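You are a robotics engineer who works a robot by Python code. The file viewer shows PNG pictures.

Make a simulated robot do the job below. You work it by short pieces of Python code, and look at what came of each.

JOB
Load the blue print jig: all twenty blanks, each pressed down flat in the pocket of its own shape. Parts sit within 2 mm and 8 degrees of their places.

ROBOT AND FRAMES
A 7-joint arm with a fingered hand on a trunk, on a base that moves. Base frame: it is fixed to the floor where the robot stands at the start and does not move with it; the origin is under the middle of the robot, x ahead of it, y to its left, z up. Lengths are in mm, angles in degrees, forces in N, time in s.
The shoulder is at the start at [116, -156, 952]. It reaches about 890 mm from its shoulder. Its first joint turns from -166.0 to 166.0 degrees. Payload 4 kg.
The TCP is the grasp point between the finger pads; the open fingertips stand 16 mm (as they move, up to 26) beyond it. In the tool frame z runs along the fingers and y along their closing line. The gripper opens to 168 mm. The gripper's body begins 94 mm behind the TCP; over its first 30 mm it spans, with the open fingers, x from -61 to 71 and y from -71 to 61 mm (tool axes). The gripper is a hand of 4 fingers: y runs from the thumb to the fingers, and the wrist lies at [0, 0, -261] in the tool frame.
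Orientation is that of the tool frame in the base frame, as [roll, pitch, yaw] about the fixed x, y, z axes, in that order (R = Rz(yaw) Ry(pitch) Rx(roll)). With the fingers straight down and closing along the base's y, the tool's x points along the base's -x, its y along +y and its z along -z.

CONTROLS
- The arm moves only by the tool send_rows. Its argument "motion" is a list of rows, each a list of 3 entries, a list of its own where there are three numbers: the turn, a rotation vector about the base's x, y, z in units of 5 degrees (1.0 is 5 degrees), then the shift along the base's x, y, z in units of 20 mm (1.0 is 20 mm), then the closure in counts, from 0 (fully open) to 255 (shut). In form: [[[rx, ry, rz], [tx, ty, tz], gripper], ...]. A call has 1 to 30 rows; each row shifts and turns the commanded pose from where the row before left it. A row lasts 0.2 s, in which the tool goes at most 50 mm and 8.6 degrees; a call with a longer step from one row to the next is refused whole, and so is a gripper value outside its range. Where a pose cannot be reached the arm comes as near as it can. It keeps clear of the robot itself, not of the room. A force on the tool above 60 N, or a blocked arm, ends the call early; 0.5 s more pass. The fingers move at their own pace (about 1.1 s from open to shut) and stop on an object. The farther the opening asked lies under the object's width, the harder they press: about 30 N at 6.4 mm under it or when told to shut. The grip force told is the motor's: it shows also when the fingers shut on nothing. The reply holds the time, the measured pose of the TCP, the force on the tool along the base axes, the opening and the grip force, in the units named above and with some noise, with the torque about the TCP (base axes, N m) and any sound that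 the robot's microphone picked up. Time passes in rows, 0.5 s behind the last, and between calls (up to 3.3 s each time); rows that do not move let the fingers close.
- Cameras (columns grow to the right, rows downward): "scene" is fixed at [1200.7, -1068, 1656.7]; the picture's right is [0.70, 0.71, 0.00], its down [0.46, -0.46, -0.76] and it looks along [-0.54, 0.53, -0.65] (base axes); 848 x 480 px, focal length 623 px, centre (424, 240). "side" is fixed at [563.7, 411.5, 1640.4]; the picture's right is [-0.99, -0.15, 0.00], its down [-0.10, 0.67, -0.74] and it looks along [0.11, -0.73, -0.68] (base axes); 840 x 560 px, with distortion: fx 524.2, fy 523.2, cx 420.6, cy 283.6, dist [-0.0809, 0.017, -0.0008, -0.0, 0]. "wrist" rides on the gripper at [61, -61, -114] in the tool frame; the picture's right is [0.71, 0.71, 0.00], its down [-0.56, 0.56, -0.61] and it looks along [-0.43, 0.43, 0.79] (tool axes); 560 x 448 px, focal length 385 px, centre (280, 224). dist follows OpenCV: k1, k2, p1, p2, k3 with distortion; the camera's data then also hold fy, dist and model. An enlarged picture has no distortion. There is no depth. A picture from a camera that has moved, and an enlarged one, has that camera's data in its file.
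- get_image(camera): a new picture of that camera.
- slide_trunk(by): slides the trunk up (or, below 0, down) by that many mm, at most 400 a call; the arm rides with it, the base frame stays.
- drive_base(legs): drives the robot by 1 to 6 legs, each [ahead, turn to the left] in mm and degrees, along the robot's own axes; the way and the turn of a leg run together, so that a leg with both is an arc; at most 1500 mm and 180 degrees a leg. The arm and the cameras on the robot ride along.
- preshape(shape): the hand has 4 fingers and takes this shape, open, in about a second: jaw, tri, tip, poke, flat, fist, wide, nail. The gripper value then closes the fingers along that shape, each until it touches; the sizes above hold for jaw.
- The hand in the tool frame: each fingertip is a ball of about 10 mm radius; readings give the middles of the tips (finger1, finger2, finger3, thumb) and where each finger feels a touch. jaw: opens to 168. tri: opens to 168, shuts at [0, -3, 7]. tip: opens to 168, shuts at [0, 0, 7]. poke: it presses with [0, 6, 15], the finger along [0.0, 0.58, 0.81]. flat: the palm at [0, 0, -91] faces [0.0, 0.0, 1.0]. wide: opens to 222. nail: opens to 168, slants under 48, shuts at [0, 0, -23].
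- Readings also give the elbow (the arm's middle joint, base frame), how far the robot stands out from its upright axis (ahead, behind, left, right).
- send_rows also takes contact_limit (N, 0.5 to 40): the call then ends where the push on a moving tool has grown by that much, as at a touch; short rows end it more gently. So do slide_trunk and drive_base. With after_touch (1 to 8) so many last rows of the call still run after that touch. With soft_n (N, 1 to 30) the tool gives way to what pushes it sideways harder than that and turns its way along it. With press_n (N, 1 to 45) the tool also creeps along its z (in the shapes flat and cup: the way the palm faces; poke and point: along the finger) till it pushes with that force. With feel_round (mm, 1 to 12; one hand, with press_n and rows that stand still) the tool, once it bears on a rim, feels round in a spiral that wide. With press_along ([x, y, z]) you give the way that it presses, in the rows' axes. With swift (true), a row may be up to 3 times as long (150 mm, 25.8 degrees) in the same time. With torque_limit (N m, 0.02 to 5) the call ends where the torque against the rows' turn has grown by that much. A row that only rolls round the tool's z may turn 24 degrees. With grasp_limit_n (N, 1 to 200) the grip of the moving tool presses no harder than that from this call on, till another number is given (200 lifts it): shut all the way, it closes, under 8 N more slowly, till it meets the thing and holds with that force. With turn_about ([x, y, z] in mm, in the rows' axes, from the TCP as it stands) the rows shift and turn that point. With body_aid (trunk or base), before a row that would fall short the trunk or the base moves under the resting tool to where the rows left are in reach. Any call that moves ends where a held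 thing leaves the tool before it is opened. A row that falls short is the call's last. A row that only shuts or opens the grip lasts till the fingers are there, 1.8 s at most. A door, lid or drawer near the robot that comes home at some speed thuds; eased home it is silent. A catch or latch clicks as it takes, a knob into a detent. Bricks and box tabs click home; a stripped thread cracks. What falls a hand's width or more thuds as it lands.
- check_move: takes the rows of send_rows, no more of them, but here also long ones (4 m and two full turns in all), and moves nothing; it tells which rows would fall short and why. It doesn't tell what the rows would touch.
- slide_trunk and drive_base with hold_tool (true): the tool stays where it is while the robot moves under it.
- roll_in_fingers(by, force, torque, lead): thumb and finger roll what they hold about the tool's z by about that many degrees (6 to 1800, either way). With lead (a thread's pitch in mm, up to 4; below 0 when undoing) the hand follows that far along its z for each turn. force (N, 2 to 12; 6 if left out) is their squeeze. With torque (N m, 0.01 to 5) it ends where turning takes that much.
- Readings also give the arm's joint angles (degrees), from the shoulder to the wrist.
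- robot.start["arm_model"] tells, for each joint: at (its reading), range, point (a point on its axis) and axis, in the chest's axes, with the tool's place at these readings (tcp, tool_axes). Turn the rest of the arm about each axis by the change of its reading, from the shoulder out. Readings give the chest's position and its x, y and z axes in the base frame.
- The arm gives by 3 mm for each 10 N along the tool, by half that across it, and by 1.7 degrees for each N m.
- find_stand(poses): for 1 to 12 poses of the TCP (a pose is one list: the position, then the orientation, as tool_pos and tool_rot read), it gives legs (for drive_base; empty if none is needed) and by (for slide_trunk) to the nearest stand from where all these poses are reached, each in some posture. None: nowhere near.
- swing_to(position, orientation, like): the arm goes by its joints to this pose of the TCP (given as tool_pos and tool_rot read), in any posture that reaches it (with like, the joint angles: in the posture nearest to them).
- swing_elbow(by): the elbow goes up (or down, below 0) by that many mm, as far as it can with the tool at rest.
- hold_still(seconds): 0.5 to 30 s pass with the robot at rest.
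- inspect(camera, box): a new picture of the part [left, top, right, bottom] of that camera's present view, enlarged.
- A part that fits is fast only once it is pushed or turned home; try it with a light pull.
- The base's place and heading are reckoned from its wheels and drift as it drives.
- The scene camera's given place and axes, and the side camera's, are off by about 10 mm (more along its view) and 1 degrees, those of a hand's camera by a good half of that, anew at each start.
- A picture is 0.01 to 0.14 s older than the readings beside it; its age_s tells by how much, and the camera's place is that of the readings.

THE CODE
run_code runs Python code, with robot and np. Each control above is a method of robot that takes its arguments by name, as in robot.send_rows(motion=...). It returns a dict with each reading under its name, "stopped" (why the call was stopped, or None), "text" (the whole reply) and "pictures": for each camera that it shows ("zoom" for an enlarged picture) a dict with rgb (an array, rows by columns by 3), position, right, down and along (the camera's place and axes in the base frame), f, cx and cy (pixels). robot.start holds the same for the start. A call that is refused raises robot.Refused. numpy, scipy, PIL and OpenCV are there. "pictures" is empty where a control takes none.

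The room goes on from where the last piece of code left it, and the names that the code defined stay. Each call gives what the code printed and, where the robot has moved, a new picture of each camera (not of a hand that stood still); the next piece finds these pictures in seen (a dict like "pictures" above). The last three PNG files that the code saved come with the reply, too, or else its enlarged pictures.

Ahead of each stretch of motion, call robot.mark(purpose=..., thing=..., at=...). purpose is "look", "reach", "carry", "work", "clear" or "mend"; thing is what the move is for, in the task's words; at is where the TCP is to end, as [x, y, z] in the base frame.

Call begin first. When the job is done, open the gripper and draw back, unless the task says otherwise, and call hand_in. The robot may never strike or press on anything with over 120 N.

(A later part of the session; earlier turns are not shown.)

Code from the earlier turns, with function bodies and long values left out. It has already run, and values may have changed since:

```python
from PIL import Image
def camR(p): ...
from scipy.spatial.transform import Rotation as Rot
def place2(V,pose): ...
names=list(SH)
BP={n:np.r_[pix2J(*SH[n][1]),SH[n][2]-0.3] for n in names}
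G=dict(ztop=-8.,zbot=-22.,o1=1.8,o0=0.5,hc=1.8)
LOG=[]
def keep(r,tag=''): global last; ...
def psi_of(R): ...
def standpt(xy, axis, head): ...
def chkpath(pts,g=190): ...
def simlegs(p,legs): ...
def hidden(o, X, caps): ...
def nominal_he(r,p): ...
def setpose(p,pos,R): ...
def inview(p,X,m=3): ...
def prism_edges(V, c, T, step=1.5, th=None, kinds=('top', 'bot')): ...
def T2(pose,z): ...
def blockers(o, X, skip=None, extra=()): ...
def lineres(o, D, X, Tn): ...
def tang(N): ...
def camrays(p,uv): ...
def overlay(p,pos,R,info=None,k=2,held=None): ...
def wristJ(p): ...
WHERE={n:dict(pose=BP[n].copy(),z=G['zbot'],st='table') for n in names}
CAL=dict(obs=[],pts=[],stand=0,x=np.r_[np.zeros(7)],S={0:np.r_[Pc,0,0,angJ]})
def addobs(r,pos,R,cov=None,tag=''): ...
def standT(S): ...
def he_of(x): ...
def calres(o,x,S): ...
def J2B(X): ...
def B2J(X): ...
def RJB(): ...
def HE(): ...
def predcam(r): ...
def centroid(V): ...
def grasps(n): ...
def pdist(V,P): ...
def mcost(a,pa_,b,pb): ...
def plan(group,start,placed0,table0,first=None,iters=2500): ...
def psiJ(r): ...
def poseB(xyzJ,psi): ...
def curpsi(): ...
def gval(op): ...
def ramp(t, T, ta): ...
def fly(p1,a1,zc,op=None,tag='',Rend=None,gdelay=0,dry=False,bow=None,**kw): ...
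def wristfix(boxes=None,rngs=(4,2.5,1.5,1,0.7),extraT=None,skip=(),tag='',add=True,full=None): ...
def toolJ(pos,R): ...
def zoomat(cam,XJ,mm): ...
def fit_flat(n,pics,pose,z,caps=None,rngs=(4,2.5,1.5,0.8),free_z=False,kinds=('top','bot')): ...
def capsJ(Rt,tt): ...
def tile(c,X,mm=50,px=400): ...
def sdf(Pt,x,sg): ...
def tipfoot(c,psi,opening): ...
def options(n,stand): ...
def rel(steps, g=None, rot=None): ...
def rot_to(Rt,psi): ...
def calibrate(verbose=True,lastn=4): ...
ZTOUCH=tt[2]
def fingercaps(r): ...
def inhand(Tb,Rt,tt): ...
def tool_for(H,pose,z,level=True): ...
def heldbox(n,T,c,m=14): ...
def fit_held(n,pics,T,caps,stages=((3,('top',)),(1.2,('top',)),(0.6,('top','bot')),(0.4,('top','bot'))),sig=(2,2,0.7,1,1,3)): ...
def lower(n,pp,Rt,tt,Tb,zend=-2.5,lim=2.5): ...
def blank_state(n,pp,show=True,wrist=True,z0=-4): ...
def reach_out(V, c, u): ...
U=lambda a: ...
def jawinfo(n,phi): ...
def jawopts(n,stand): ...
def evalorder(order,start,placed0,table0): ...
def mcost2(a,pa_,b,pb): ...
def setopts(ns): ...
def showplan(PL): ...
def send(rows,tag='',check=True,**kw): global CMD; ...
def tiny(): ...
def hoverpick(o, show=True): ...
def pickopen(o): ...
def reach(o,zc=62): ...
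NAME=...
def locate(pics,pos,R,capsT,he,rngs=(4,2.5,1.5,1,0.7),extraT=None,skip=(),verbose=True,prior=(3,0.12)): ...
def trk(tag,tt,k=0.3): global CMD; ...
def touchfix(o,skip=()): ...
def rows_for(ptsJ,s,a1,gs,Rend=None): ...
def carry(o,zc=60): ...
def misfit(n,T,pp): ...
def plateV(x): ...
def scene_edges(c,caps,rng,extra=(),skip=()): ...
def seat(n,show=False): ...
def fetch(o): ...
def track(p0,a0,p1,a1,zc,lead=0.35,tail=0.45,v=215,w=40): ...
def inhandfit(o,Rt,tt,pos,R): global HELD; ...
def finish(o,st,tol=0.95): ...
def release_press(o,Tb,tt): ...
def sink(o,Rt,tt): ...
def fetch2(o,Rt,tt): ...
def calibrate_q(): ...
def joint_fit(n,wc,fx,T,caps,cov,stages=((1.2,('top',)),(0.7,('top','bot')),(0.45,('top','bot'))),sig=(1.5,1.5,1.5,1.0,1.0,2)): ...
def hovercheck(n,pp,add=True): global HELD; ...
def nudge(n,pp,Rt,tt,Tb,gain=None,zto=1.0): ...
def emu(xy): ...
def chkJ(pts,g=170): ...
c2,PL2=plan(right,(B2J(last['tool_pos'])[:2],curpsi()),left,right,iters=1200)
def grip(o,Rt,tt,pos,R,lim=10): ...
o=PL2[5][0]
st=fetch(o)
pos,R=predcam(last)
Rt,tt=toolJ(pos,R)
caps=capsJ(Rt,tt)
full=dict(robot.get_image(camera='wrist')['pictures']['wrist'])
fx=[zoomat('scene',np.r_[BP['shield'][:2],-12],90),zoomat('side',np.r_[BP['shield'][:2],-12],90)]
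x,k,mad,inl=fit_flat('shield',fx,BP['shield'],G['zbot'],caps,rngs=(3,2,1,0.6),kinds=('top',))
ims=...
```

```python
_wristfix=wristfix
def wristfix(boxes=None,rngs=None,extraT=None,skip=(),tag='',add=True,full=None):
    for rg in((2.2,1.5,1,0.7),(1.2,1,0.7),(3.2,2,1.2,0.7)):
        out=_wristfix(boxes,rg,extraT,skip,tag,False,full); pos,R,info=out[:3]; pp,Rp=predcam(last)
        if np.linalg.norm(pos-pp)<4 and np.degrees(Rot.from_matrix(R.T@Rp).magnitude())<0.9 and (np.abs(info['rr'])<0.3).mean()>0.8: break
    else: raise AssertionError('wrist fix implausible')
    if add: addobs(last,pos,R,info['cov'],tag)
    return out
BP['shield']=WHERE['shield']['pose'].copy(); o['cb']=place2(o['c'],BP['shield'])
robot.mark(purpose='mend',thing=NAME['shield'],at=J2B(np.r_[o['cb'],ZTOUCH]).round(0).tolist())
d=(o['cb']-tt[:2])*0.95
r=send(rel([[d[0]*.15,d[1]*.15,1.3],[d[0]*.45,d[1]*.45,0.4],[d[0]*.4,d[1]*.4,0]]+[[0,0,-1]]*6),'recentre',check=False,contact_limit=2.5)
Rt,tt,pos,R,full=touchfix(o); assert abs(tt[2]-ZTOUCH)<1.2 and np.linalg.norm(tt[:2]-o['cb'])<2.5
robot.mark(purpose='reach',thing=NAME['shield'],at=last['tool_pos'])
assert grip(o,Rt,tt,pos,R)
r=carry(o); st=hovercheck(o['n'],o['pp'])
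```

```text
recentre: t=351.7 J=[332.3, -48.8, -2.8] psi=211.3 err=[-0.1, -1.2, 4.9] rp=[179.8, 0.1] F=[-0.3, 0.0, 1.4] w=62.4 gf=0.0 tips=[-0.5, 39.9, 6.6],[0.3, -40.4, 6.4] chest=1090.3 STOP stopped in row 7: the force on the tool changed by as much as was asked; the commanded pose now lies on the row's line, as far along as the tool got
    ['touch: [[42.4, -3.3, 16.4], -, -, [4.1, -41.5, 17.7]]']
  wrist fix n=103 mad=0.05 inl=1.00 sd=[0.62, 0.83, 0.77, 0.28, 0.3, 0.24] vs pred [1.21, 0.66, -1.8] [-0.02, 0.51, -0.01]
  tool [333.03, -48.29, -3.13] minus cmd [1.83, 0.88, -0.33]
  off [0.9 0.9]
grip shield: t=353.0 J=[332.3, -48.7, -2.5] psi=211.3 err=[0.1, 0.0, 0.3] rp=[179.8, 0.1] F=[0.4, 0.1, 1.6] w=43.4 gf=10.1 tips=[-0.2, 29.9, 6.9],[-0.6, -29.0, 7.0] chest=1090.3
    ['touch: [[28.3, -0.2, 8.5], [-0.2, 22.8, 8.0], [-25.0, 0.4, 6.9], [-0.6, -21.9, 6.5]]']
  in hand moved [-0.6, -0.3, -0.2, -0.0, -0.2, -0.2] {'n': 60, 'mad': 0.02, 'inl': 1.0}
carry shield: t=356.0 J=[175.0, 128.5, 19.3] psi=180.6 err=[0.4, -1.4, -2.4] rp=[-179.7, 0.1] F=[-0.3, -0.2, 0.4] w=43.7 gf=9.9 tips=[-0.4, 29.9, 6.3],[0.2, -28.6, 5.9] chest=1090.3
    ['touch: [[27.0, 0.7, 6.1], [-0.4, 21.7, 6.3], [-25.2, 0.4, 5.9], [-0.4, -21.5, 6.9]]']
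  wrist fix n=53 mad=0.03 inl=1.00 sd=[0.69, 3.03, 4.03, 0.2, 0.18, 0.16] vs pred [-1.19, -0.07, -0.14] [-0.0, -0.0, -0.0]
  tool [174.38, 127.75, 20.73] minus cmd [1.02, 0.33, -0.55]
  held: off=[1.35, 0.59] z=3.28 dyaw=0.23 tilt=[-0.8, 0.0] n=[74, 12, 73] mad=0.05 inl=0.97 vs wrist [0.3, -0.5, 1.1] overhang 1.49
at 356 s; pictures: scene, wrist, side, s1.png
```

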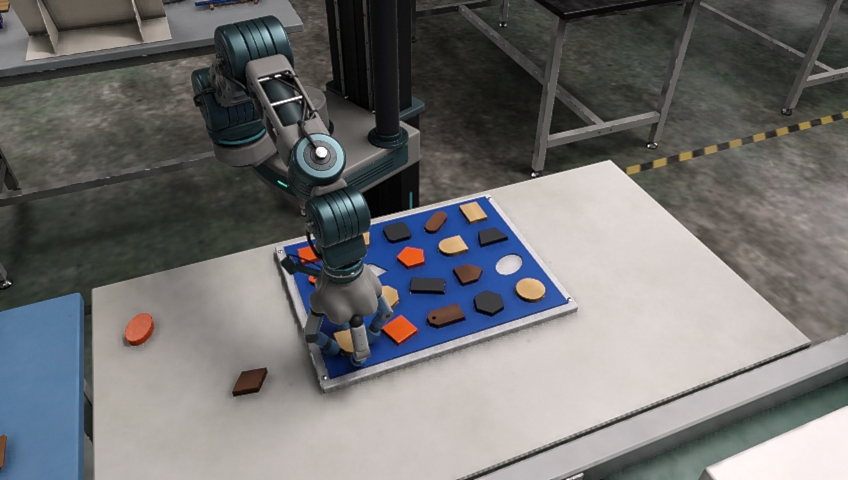

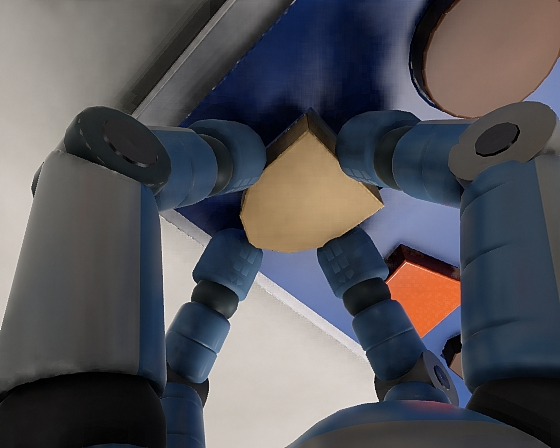

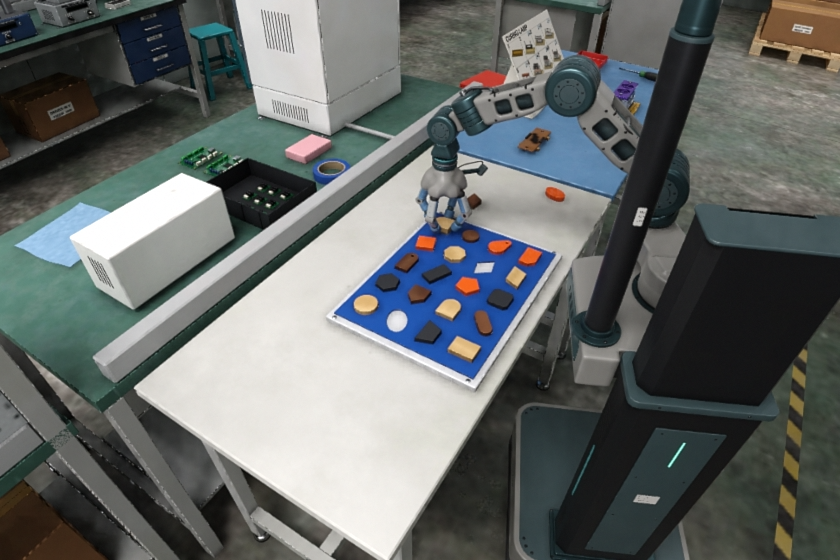

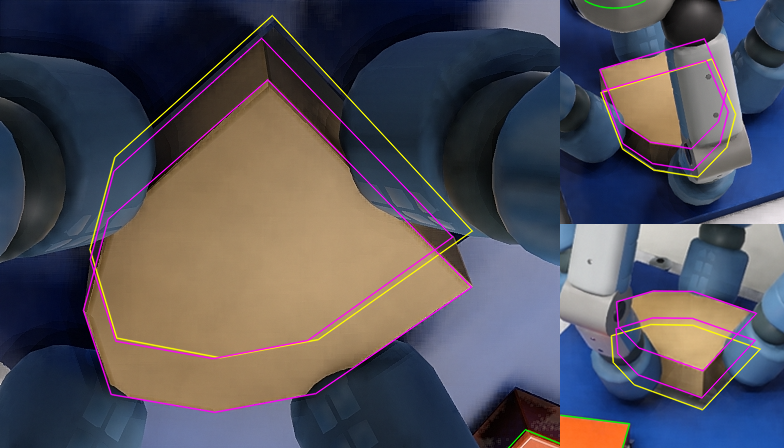

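```python
finish(o,st,tol=0.85); calibrate_q()
o=PL2[6][0]; st=fetch(o)
```

```text
nudge [-0.72 -0.35] -2.08 0
nudge shield: t=356.8 J=[174.1, 125.7, 17.3] psi=180.6 err=[-2.1, 1.1, 0.1] rp=[-179.7, 0.2] F=[0.4, -1.3, -0.1] w=43.6 gf=10.5 tips=[-0.4, 29.9, 6.3],[0.2, -28.6, 5.9] chest=1090.3
    ['touch: [[27.0, 0.0, 7.1], [-0.1, 22.6, 6.3], [-24.7, 0.7, 7.5], [-0.4, -22.6, 5.6]]']
  wrist fix n=53 mad=0.05 inl=1.00 sd=[0.67, 3.06, 4.01, 0.2, 0.18, 0.17] vs pred [-1.16, 2.45, 0.3] [0.0, -0.01, 0.02]
  tool [173.49, 127.45, 19.17] minus cmd [0.54, 0.29, 0.16]
  held: off=[0.43, 0.3] z=1.64 dyaw=0.22 tilt=[-0.8, 0.1] n=[76, 12, 70] mad=0.05 inl=1.0 vs wrist [0.3, -0.5, 1.0] overhang 0.55
release shield: t=358.9 J=[171.8, 127.5, 32.1] psi=180.6 err=[2.5, 1.5, -0.6] rp=[-179.7, 0.2] F=[0.8, -0.9, -0.6] w=59.1 gf=0.1 tips=[0.1, 38.2, 7.0],[0.3, -39.3, 6.2] chest=1090.3
press shield: t=361.3 J=[172.4, 123.9, 26.2] psi=180.7 err=[0.7, -2.0, 11.2] rp=[-179.8, 0.2] F=[0.5, -0.1, 6.3] w=16.9 gf=0.1 tips=[0.8, 17.7, 7.1],[0.1, -19.2, 5.9] chest=1092.5 STOP stopped in row 9: the force on the tool changed by as much as was asked; the commanded pose now lies on the row's line, as far along as the tool got
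    ['touch: [[19.5, 6.6, 17.4], [2.3, 18.5, 17.6], -, [1.6, -18.9, 18.0]]']
  pressed at [26.2  6.3]
reach rhombus: t=364.0 J=[342.5, 121.8, 15.9] psi=159.0 err=[-0.8, 1.9, -0.6] rp=[179.9, -0.2] F=[-0.2, -0.1, 0.5] w=48.3 gf=0.1 tips=[0.3, 33.5, 7.1],[0.5, -33.1, 6.3] chest=1092.5
  seat shield: off=[0.29, -0.07] top=8.90 dyaw=0.08 tilt=[-0.1, -0.1] n=[85, 68] mad=0.02 inl=1.0
  wrist fix n=110 mad=0.02 inl=1.00 sd=[0.91, 0.7, 0.6, 0.2, 0.23, 0.43] vs pred [0.09, 0.7, 0.1] [-0.01, 0.03, -0.11]
  tool [342.87, 122.14, 16.66] minus cmd [-0.83, 0.5, 0.16]
  rhombus: 110 edge points, 1.00 agree; to go [0.8, -0.5] turn 0.4
sink rhombus: t=366.3 J=[342.3, 122.1, -3.5] psi=159.4 err=[0.6, 0.3, 6.3] rp=[179.9, -0.1] F=[0.2, 0.4, 0.3] w=48.3 gf=0.0 tips=[0.3, 33.5, 7.1],[0.5, -33.1, 6.3] chest=1092.5 STOP stopped in row 9: the force on the tool changed by as much as was asked; the commanded pose now lies on the row's line, as far along as the tool got
    ['touch: [-, -, [-34.9, -2.1, 17.9], -]']
  wrist fix n=92 mad=0.03 inl=1.00 sd=[0.75, 0.61, 0.66, 0.2, 0.23, 0.28] vs pred [0.45, 0.39, -0.12] [-0.01, 0.01, -0.03]
  tool [343.06, 122.03, -2.9] minus cmd [-0.77, 0.45, 0.56]
  off [-0.6  0.4]
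grip rhombus: t=367.6 J=[343.7, 120.7, -3.9] psi=159.5 err=[-1.8, -0.7, -0.4] rp=[179.9, -0.1] F=[0.0, 0.1, 0.3] w=34.7 gf=10.0 tips=[0.6, 25.7, 6.3],[0.0, -25.6, 6.4] chest=1092.5
    ['touch: [[19.4, 1.0, 5.8], [1.1, 19.0, 5.8], [-19.6, -0.3, 5.6], [-0.5, -18.4, 5.8]]']
  in hand moved [-0.8, 1.6, 0.1, -0.6, -0.0, 0.3] {'n': 39, 'mad': 0.02, 'inl': 1.0}
carry rhombus: t=370.6 J=[85.7, -36.2, 19.4] psi=114.7 err=[1.9, 1.4, -1.3] rp=[-179.9, 0.5] F=[0.0, -0.3, -0.5] w=34.7 gf=9.9 tips=[0.6, 25.7, 6.3],[0.0, -25.6, 6.4] chest=1092.2
    ['touch: [[19.7, 1.4, 5.8], [1.1, 19.7, 5.8], [-19.0, -1.0, 6.2], [-0.9, -19.4, 5.6]]']
  wrist fix n=86 mad=0.03 inl=1.00 sd=[0.68, 0.4, 0.77, 0.2, 0.24, 0.12] vs pred [0.31, 0.33, 0.76] [-0.25, -0.04, -0.02]
  tool [85.96, -36.92, 20.41] minus cmd [-1.63, -0.51, -0.88]
  held: off=[-1.61, -0.79] z=3.18 dyaw=-0.25 tilt=[-0.9, 0.6] n=[41, 23, 24] mad=0.05 inl=0.99 vs wrist [-0.1, -0.3, 0.3] overhang 1.82
at 371 s; pictures: scene, wrist, side, s2.png, s1.png
```

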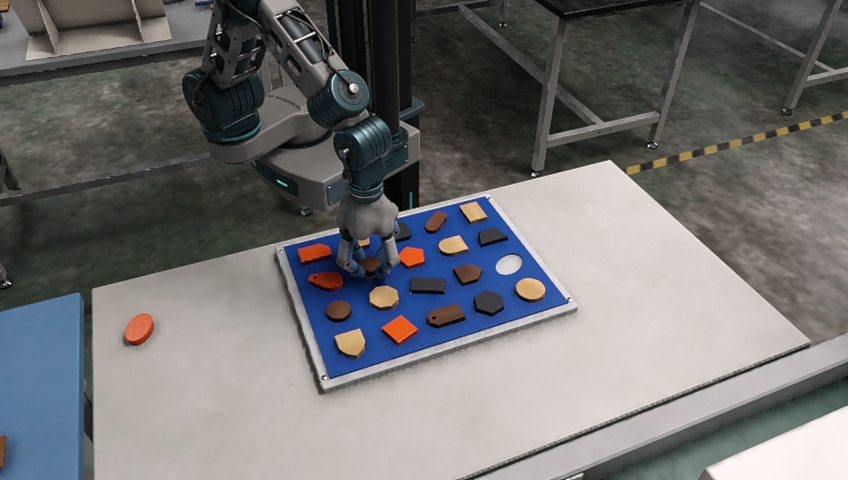

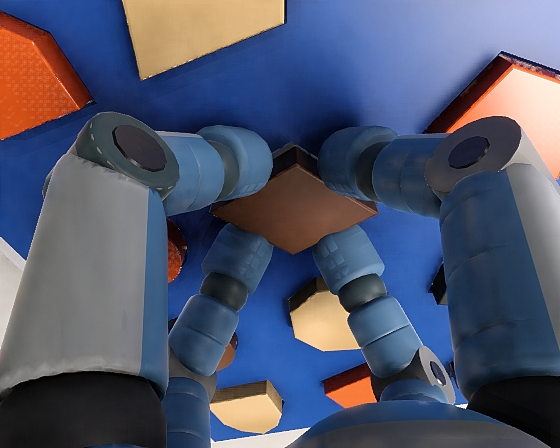

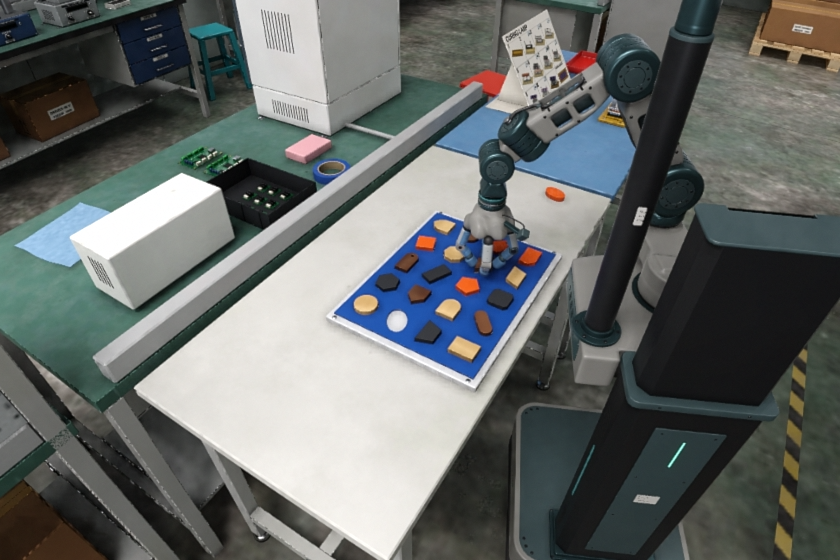

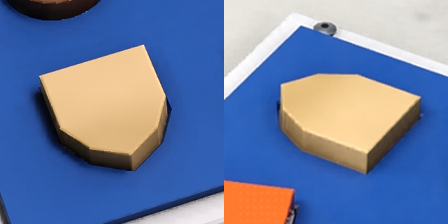

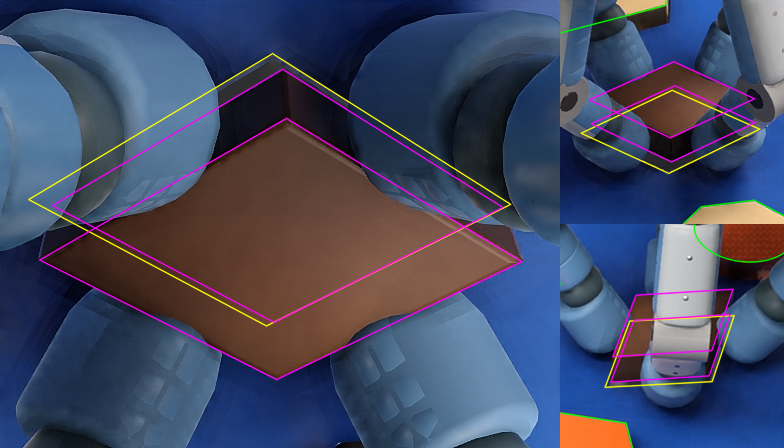

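```python
finish(o,st,tol=0.9); calibrate_q()
o=PL2[7][0]; st=fetch(o)
```

```text
nudge [0.77 0.48] -1.98 0
nudge rhombus: t=371.3 J=[86.6, -37.8, 18.8] psi=114.8 err=[-2.0, 0.6, 1.4] rp=[-179.9, 0.5] F=[-0.5, 0.6, 0.3] w=34.7 gf=9.6 tips=[0.6, 25.7, 6.3],[0.0, -25.6, 6.4] chest=1092.2
    ['touch: [[19.1, 0.9, 5.8], [1.1, 19.3, 6.2], [-19.4, -1.1, 6.2], [-0.8, -19.4, 7.0]]']
  wrist fix n=86 mad=0.04 inl=1.00 sd=[0.61, 0.36, 0.72, 0.18, 0.2, 0.11] vs pred [0.57, 1.25, -0.95] [-0.02, -0.03, 0.0]
  tool [87.01, -37.13, 18.64] minus cmd [-0.87, -1.05, -0.39]
  held: off=[-0.65, -1.05] z=1.54 dyaw=-0.26 tilt=[-1.0, 0.8] n=[42, 23, 14] mad=0.03 inl=1.0 vs wrist [-0.1, -0.2, 0.3] overhang 1.20
  nudge [0.34 0.54] -0.34 0
nudge rhombus: t=371.8 J=[86.6, -37.7, 18.9] psi=114.8 err=[-0.3, 0.5, 0.4] rp=[180.0, 0.5] F=[0.5, -0.5, -0.7] w=34.7 gf=10.2 tips=[0.6, 25.7, 6.3],[0.0, -25.6, 6.4] chest=1092.2
    ['touch: [[19.3, 0.6, 6.1], [0.6, 19.3, 6.3], [-18.7, -1.2, 6.0], [-0.1, -19.7, 5.7]]']
  wrist fix n=86 mad=0.03 inl=1.00 sd=[0.7, 0.37, 0.74, 0.19, 0.25, 0.11] vs pred [0.32, 1.58, -0.43] [-0.19, -0.05, -0.04]
  tool [86.87, -37.04, 18.87] minus cmd [-1.09, -1.19, 0.3]
  held: off=[-0.74, -0.92] z=1.68 dyaw=-0.27 tilt=[-1.0, 0.6] n=[42, 23, 14] mad=0.03 inl=1.0 vs wrist [-0.0, -0.1, 0.1] overhang 1.20
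  nudge [0.36 0.45] -0.48 0
nudge rhombus: t=372.3 J=[87.6, -35.8, 17.8] psi=114.8 err=[1.1, -1.2, -0.6] rp=[180.0, 0.5] F=[0.0, 0.1, -1.0] w=34.7 gf=10.2 tips=[0.6, 25.7, 6.3],[0.0, -25.6, 6.4] chest=1092.2
    ['touch: [[18.6, 1.4, 6.0], [0.9, 18.6, 5.2], [-19.6, -1.4, 5.7], [-1.1, -18.5, 5.9]]']
  wrist fix n=85 mad=0.04 inl=1.00 sd=[0.65, 0.36, 0.73, 0.18, 0.23, 0.11] vs pred [0.64, 0.27, 0.31] [-0.15, -0.06, -0.01]
  tool [88.2, -36.33, 18.72] minus cmd [0.2, -0.58, 0.54]
  held: off=[0.59, -0.21] z=1.51 dyaw=-0.24 tilt=[-0.8, 0.6] n=[42, 23, 25] mad=0.04 inl=1.0 vs wrist [-0.1, -0.2, 0.3] overhang 0.45
release rhombus: t=374.4 J=[88.0, -34.0, 33.4] psi=114.8 err=[1.5, -1.0, -0.3] rp=[180.0, 0.5] F=[0.2, -0.2, -0.7] w=44.2 gf=0.1 tips=[0.4, 31.3, 6.4],[0.0, -30.2, 5.9] chest=1092.2
press rhombus: t=377.5 J=[87.5, -34.3, 25.2] psi=114.8 err=[-0.1, 0.6, 8.9] rp=[180.0, 0.5] F=[-0.3, -1.0, 0.6] w=17.6 gf=0.1 tips=[0.0, 17.9, 6.6],[-0.1, -17.9, 7.5] chest=1092.1 STOP stopped in row 8: the force on the tool changed by as much as was asked; the commanded pose now lies on the row's line, as far along as the tool got
    ['touch: [[17.8, 0.0, 18.5], -, -, -]']
  pressed at [25.2  0.6]
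reach ellipse: t=380.9 J=[501.7, -61.0, 17.4] psi=157.1 err=[-2.0, -0.5, 0.9] rp=[180.0, -0.3] F=[0.3, -0.3, -0.1] w=73.8 gf=0.1 tips=[-0.1, 45.8, 6.8],[-0.3, -46.1, 6.8] chest=1092.2
  seat rhombus: off=[-0.2, -0.27] top=8.75 dyaw=-0.19 tilt=[-0.1, -0.0] n=[92, 92] mad=0.02 inl=1.0
  wrist fix n=137 mad=0.09 inl=1.00 sd=[0.65, 0.67, 0.58, 0.23, 0.21, 0.23] vs pred [0.09, -0.24, 1.0] [-0.02, 0.01, -0.02]
  tool [501.98, -61.76, 19.06] minus cmd [0.92, -0.84, 2.56]
  ellipse: 137 edge points, 1.00 agree; to go [-0.9, 0.8] turn 0.4
sink ellipse: t=383.1 J=[499.7, -59.0, -4.4] psi=157.5 err=[2.0, 0.8, 6.3] rp=[-179.9, 0.1] F=[0.4, -0.1, 0.6] w=73.9 gf=0.1 tips=[-0.1, 45.8, 6.8],[-0.3, -46.1, 6.8] chest=1092.2 STOP stopped in row 8: the force on the tool changed by as much as was asked; the commanded pose now lies on the row's line, as far along as the tool got
    ['touch: [[48.8, 0.5, 16.7], -, -, -]']
  wrist fix n=103 mad=0.07 inl=1.00 sd=[0.54, 0.53, 0.53, 0.2, 0.2, 0.19] vs pred [-0.08, 0.26, 0.49] [-0.0, 0.01, 0.0]
  tool [499.79, -59.24, -3.16] minus cmd [-1.06, 1.49, 1.19]
  off [-1.3  1.7]
grip ellipse: t=385.0 J=[498.8, -59.1, -3.4] psi=157.5 err=[0.2, 0.8, 0.9] rp=[-180.0, 0.2] F=[-0.3, -0.4, -0.3] w=47.4 gf=10.3 tips=[0.0, 26.7, 6.3],[-0.3, -28.4, 5.3] chest=1092.1
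    ['touch: [[32.6, -1.0, 6.1], [0.0, 20.1, 6.7], [-30.9, 0.9, 5.6], [-0.1, -22.1, 5.9]]']
  in hand moved [0.5, 1.1, 0.3, 0.1, -0.0, 3.4] {'n': 92, 'mad': 0.08, 'inl': 1.0}
carry ellipse: t=390.1 J=[-165.1, 47.2, 20.8] psi=116.9 err=[-1.4, -1.7, -0.6] rp=[-179.9, -0.3] F=[0.1, 0.7, 0.2] w=47.1 gf=10.0 tips=[0.0, 26.7, 6.3],[-0.3, -28.4, 5.3] chest=1094.0
    ['touch: [[32.2, -1.4, 6.5], [0.3, 19.4, 6.2], [-31.4, 0.5, 6.7], [-0.6, -22.3, 6.2]]']
  wrist fix n=158 mad=0.08 inl=0.96 sd=[0.71, 0.33, 0.49, 0.15, 0.24, 0.11] vs pred [0.5, 0.61, 0.97] [-0.13, 0.13, 0.18]
  tool [-165.49, 47.14, 22.39] minus cmd [0.02, 0.41, 1.6]
  held: off=[0.01, 0.93] z=4.80 dyaw=0.83 tilt=[0.5, -0.1] n=[89, 62, 44] mad=0.11 inl=0.95 vs wrist [-0.4, 0.1, -0.0] overhang 1.10
at 390 s; pictures: scene, wrist, side, s2.png, s1.png
```

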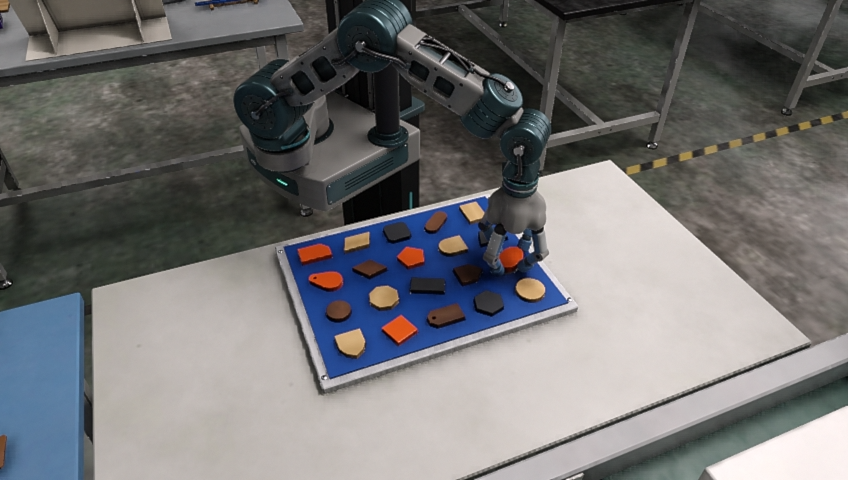

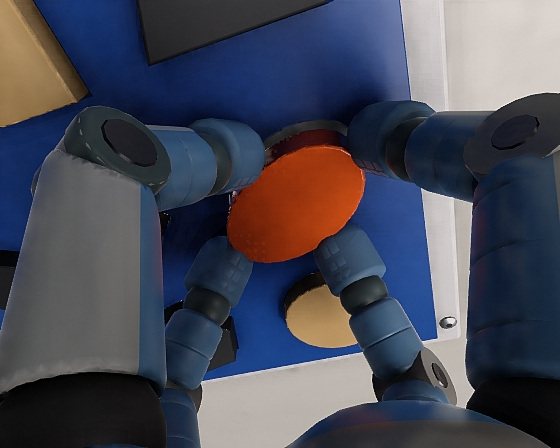

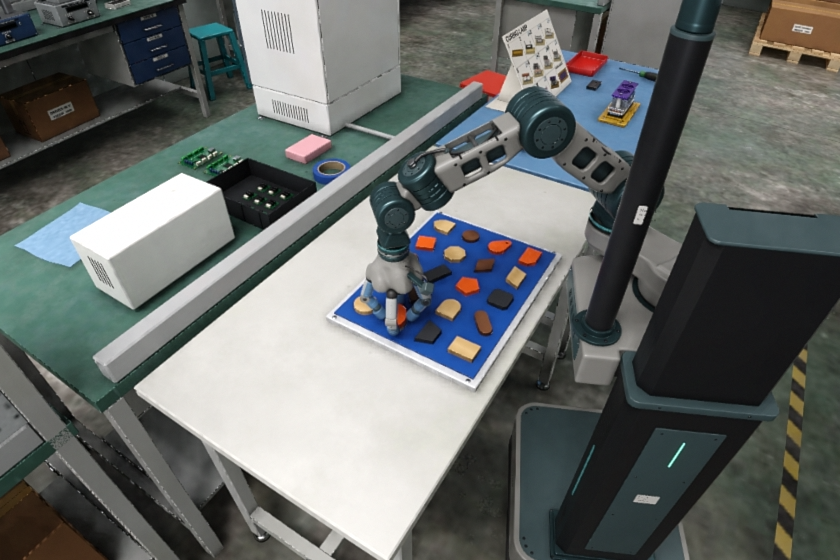

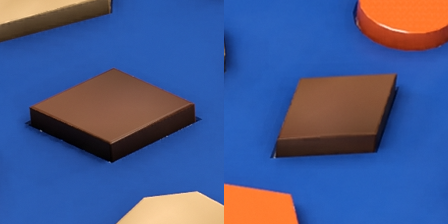

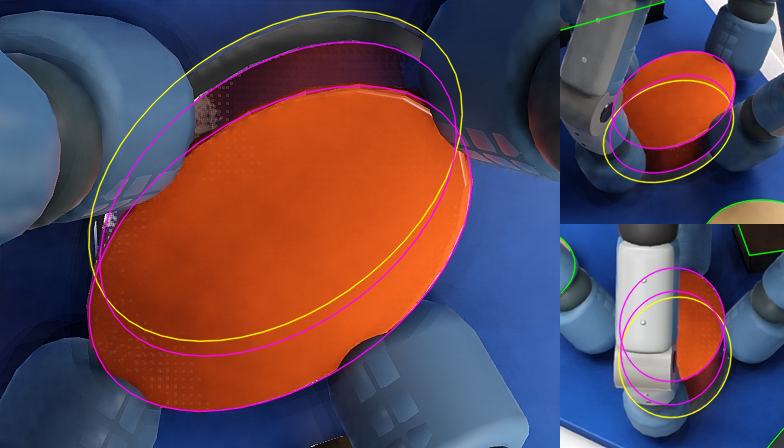

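```python
finish(o,st,tol=0.9)
end=np.array([230,-110,190.])
robot.mark(purpose='clear',thing='print jig',at=J2B(end).round(0).tolist())
r=fly(end,curpsi()-20,190,168,'draw back',gdelay=2,tail=0.0); tiny()
```

```text
nudge [ 0.   -0.53] -3.6 -0.71
nudge ellipse: t=391.0 J=[-166.1, 47.0, 17.2] psi=116.1 err=[0.7, 0.8, 0.1] rp=[-179.9, -0.3] F=[0.0, -1.0, -0.6] w=47.2 gf=9.7 tips=[0.0, 26.7, 6.3],[-0.3, -28.4, 5.3] chest=1094.0
    ['touch: [[31.2, -1.0, 5.5], [-0.2, 20.0, 6.3], [-30.8, 0.7, 6.9], [0.2, -22.1, 5.8]]']
  wrist fix n=150 mad=0.04 inl=1.00 sd=[0.47, 0.22, 0.33, 0.1, 0.17, 0.08] vs pred [0.63, 0.79, -0.37] [0.22, 0.03, -0.08]
  tool [-165.67, 47.74, 18.08] minus cmd [-0.16, 1.42, 0.44]
  held: off=[-0.15, 1.18] z=1.19 dyaw=-0.16 tilt=[0.6, 0.1] n=[91, 60, 46] mad=0.12 inl=0.96 vs wrist [-0.3, -0.4, 0.8] overhang 1.17
  nudge [ 0.07 -0.58] 0 0
nudge ellipse: t=391.9 J=[-166.9, 47.2, 18.2] psi=116.1 err=[1.1, 0.6, 1.0] rp=[-179.9, -0.3] F=[0.2, -0.1, -0.3] w=47.3 gf=10.0 tips=[-0.2, 25.2, 6.1],[-0.3, -28.4, 5.3] chest=1094.0
    ['touch: [[32.0, -0.6, 6.5], [-0.6, 20.5, 6.5], [-30.6, 0.4, 5.2], [-0.3, -22.0, 5.9]]']
  wrist fix n=143 mad=0.03 inl=1.00 sd=[0.54, 0.23, 0.35, 0.1, 0.2, 0.08] vs pred [1.25, -1.5, -0.93] [0.24, 0.03, -0.04]
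  tool [-165.97, 45.7, 18.57] minus cmd [-0.5, -0.46, 0.8]
  held: off=[-0.43, -0.9] z=1.74 dyaw=-0.07 tilt=[0.3, 0.2] n=[89, 60, 47] mad=0.14 inl=0.96 vs wrist [-0.3, -0.3, 0.6] overhang 0.98
  nudge [0.19 0.4 ] -0.54 0
nudge ellipse: t=392.8 J=[-165.8, 47.5, 18.2] psi=116.1 err=[-0.5, -0.8, 0.5] rp=[-179.9, -0.3] F=[1.5, 0.4, 0.2] w=47.1 gf=10.3 tips=[-0.2, 25.2, 6.1],[-0.3, -28.4, 5.3] chest=1094.0
    ['touch: [[31.8, -2.0, 6.2], [0.0, 20.3, 5.9], [-31.8, 0.6, 7.1], [0.2, -22.7, 7.0]]']
  wrist fix n=140 mad=0.06 inl=1.00 sd=[0.69, 0.32, 0.46, 0.14, 0.24, 0.11] vs pred [1.0, -0.12, -0.33] [-0.12, 0.09, 0.14]
  tool [-165.58, 46.65, 18.61] minus cmd [-0.15, 0.22, 1.13]
  held: off=[-0.08, 0.42] z=1.02 dyaw=0.05 tilt=[0.3, -0.6] n=[88, 60, 47] mad=0.09 inl=0.97 vs wrist [-0.4, 0.3, -0.3] overhang 0.43
release ellipse: t=394.7 J=[-164.9, 45.7, 30.0] psi=116.1 err=[-2.0, -0.2, -4.2] rp=[-179.9, -0.4] F=[0.7, -1.4, 0.2] w=66.7 gf=0.0 tips=[-0.2, 39.7, 6.3],[0.0, -42.9, 6.3] chest=1094.0
press ellipse: t=397.6 J=[-166.0, 46.8, 24.8] psi=116.1 err=[1.4, 0.6, 11.8] rp=[-180.0, -0.4] F=[0.7, -1.2, 1.3] w=18.2 gf=0.1 tips=[0.2, 17.5, 6.2],[-0.3, -17.7, 6.0] chest=1093.9 STOP stopped in row 8: the force on the tool changed by as much as was asked; the commanded pose now lies on the row's line, as far along as the tool got
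    ['touch: [[17.8, -0.5, 18.0], -, -, [-3.4, -17.6, 18.4]]']
  pressed at [24.8  1.3]
draw back: t=401.2 J=[232.0, -108.1, 190.2] psi=95.9 err=[0.6, -2.9, 0.2] rp=[179.7, 0.2] F=[0.5, -0.6, 0.5] w=167.7 gf=0.0 tips=[-0.5, 94.4, 6.6],[-0.2, -93.1, 6.8] chest=1094.0
at 401 s; pictures: scene, wrist, side
```

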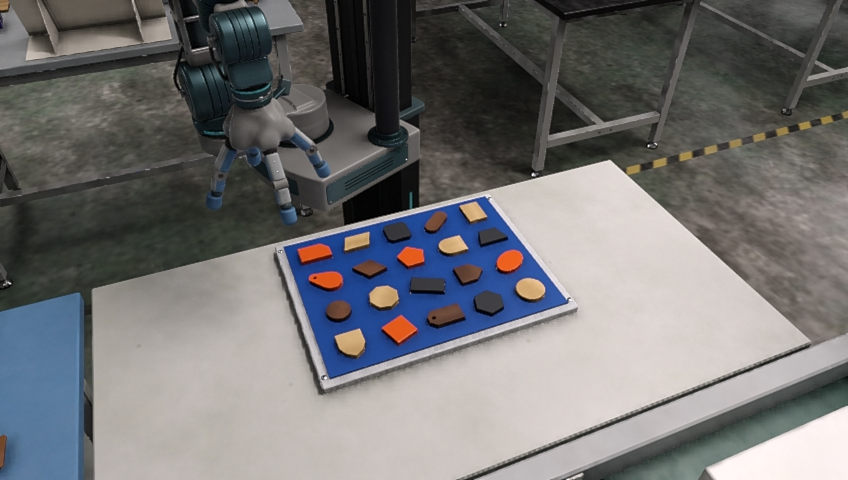

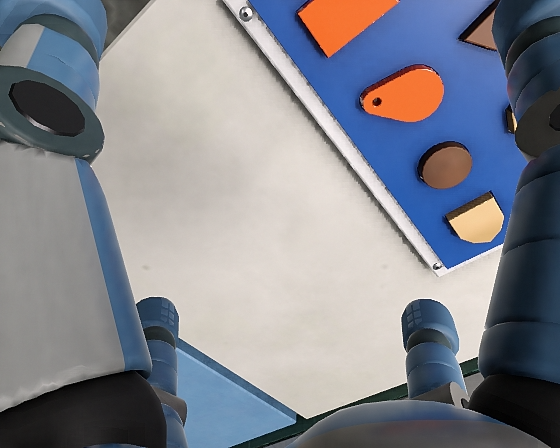

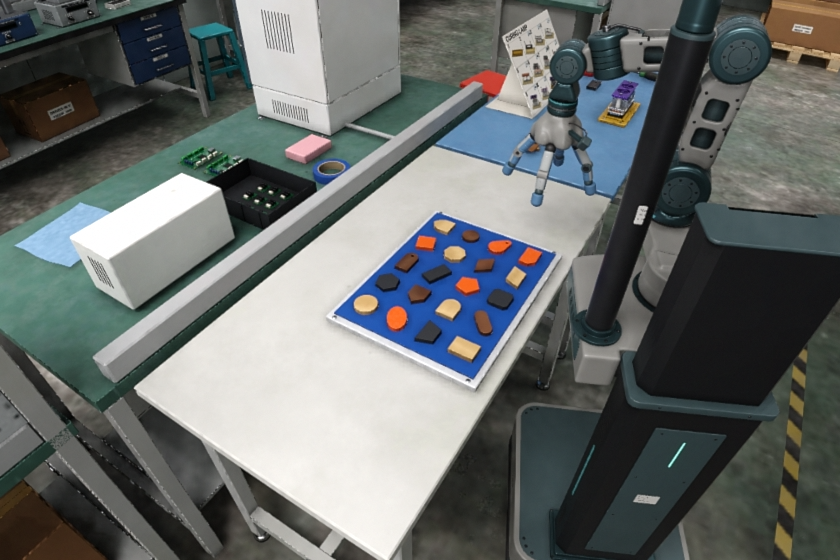

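```python
tl_=[]
for n in names:
    T,h,tl=seat(n); tl_.append(tl)
Image.fromarray(np.vstack([np.hstack(tl_[i:i+4]) for i in range(0,20,4)])).save('s1.png')
print('sounds:',[(t,k,v) for t,r in LOG for k,v in r.items() if any(w in k.lower() for w in('sound','heard','mic'))])
print('largest force read',max(np.linalg.norm(r['force']) for t,r in LOG if 'force' in r))
```

```text
seat disc: off=[-0.04, -0.18] top=8.83 dyaw=-0.29 tilt=[-0.1, 0.0] n=[92, 92] mad=0.07 inl=1.0
  seat hexagon: off=[-0.37, 0.46] top=8.81 dyaw=-0.32 tilt=[0.1, 0.2] n=[96, 96] mad=0.05 inl=1.0
  seat tag: off=[0.05, -0.3] top=8.79 dyaw=-0.31 tilt=[0.0, -0.3] n=[115, 104] mad=0.02 inl=1.0
  seat square: off=[-0.17, 0.32] top=8.89 dyaw=0.16 tilt=[0.3, 0.2] n=[102, 102] mad=0.04 inl=1.0
  seat shield: off=[0.27, -0.09] top=8.90 dyaw=0.14 tilt=[-0.1, -0.2] n=[85, 68] mad=0.01 inl=1.0
  seat ellipse: off=[-0.25, 0.32] top=8.84 dyaw=0.89 tilt=[0.0, 0.2] n=[90, 84] mad=0.07 inl=1.0
  seat house: off=[0.09, 0.47] top=8.78 dyaw=-0.11 tilt=[0.2, 0.0] n=[68, 84] mad=0.02 inl=1.0
  seat bar: off=[-0.11, 0.59] top=8.81 dyaw=-0.06 tilt=[0.1, 0.2] n=[74, 111] mad=0.03 inl=1.0
  seat octagon: off=[-0.29, -0.68] top=8.86 dyaw=0.35 tilt=[-0.6, -0.7] n=[92, 92] mad=0.04 inl=1.0
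  seat coin: off=[-0.44, -0.42] top=8.74 dyaw=-0.21 tilt=[-0.1, -0.1] n=[69, 69] mad=0.05 inl=1.0
  seat trapezoid: off=[0.01, 0.27] top=8.86 dyaw=-0.20 tilt=[0.0, -0.0] n=[86, 116] mad=0.02 inl=1.0
  seat dee: off=[-0.22, 0.03] top=8.87 dyaw=-0.49 tilt=[0.4, 0.1] n=[113, 104] mad=0.03 inl=1.0
  seat pentagon: off=[0.24, 0.11] top=8.86 dyaw=0.20 tilt=[0.2, -0.0] n=[76, 114] mad=0.04 inl=1.0
  seat rhombus: off=[-0.21, -0.23] top=8.76 dyaw=-0.21 tilt=[-0.1, 0.0] n=[92, 92] mad=0.03 inl=1.0
  seat drop: off=[-0.46, -0.4] top=8.86 dyaw=-0.07 tilt=[-0.1, -0.2] n=[78, 76] mad=0.05 inl=1.0
  seat rect: off=[0.33, 0.49] top=8.90 dyaw=0.01 tilt=[-0.0, -0.0] n=[111, 111] mad=0.01 inl=1.0
  seat stadium: off=[-0.46, 0.02] top=8.79 dyaw=0.48 tilt=[0.3, -1.1] n=[89, 86] mad=0.04 inl=0.99
  seat chamsq: off=[0.02, 0.21] top=8.87 dyaw=-0.50 tilt=[-0.0, -0.0] n=[96, 96] mad=0.03 inl=1.0
  seat para: off=[-0.48, -0.05] top=8.86 dyaw=0.15 tilt=[0.1, 0.3] n=[101, 101] mad=0.03 inl=1.0
  seat cutrect: off=[0.06, -0.31] top=8.80 dyaw=-0.15 tilt=[-0.1, 0.1] n=[99, 113] mad=0.03 inl=1.0
sounds: []
largest force read 8.010617953691213
at 401 s; pictures: s1.png
```

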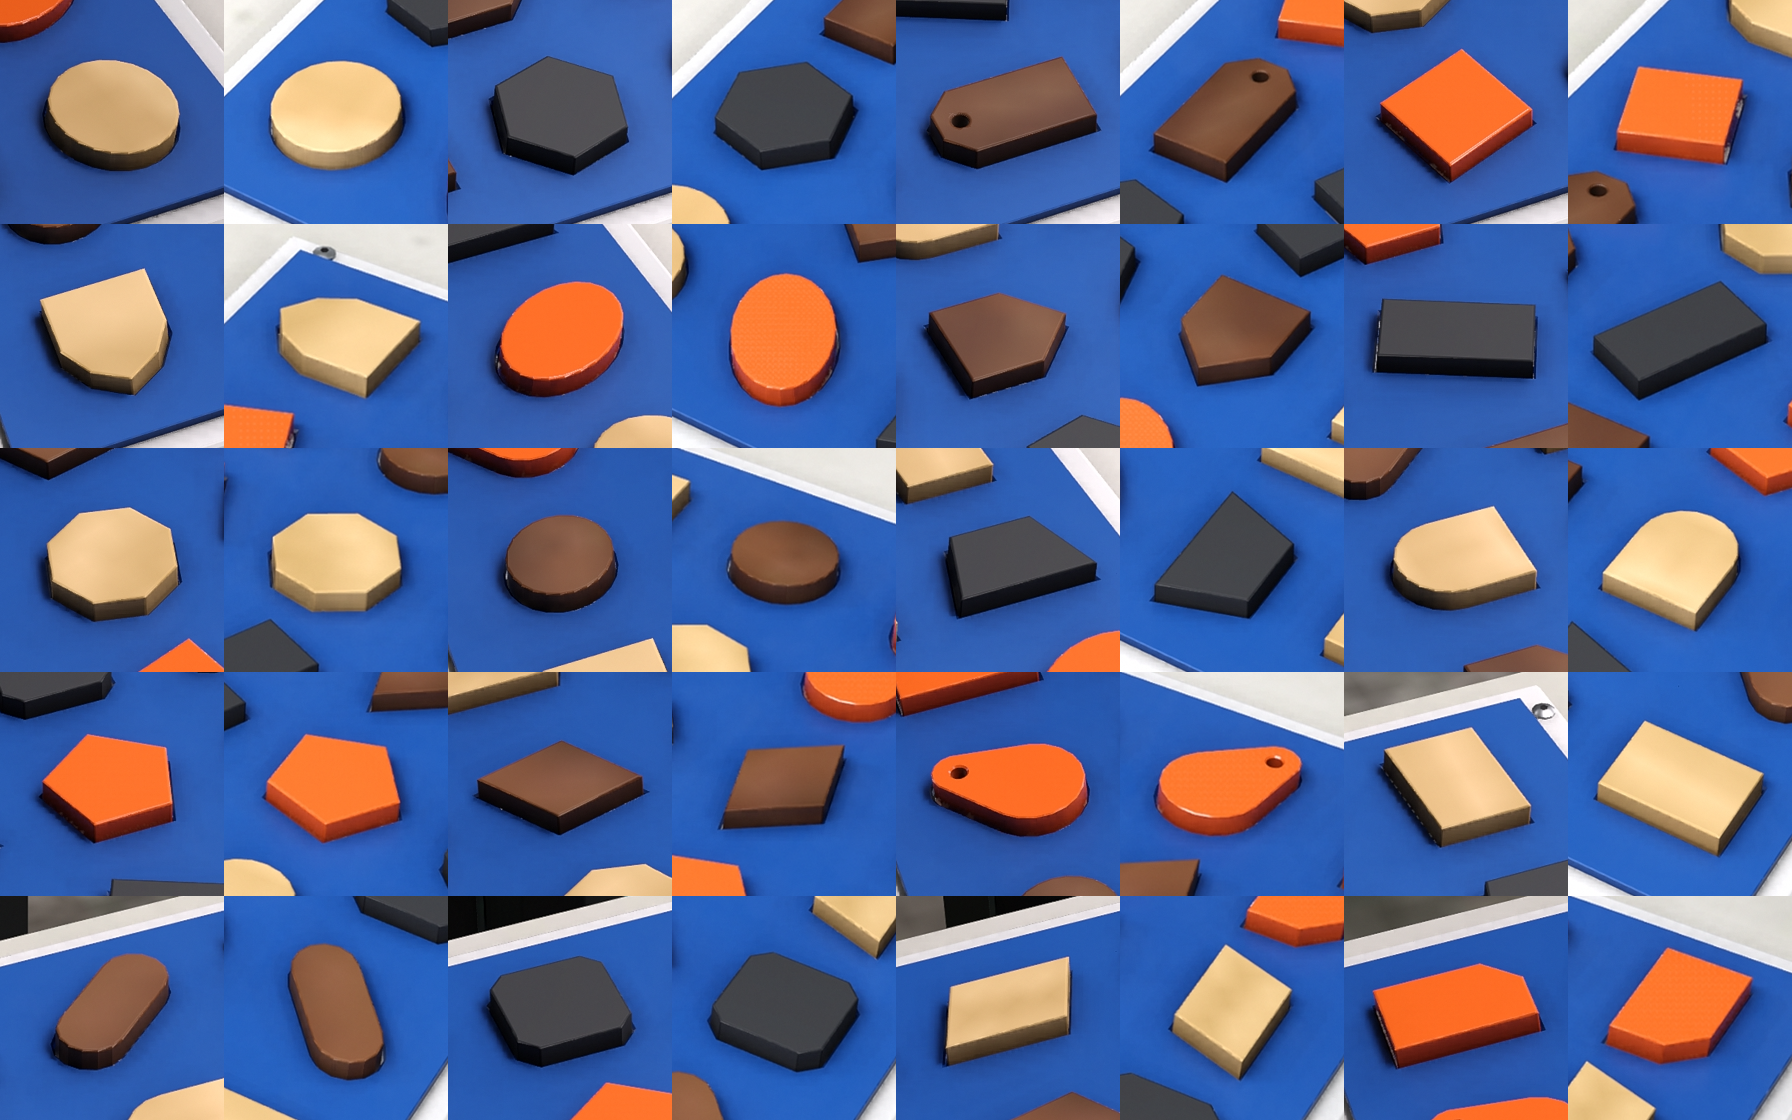

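Request:
hand_in()

```text
Handed in.
```

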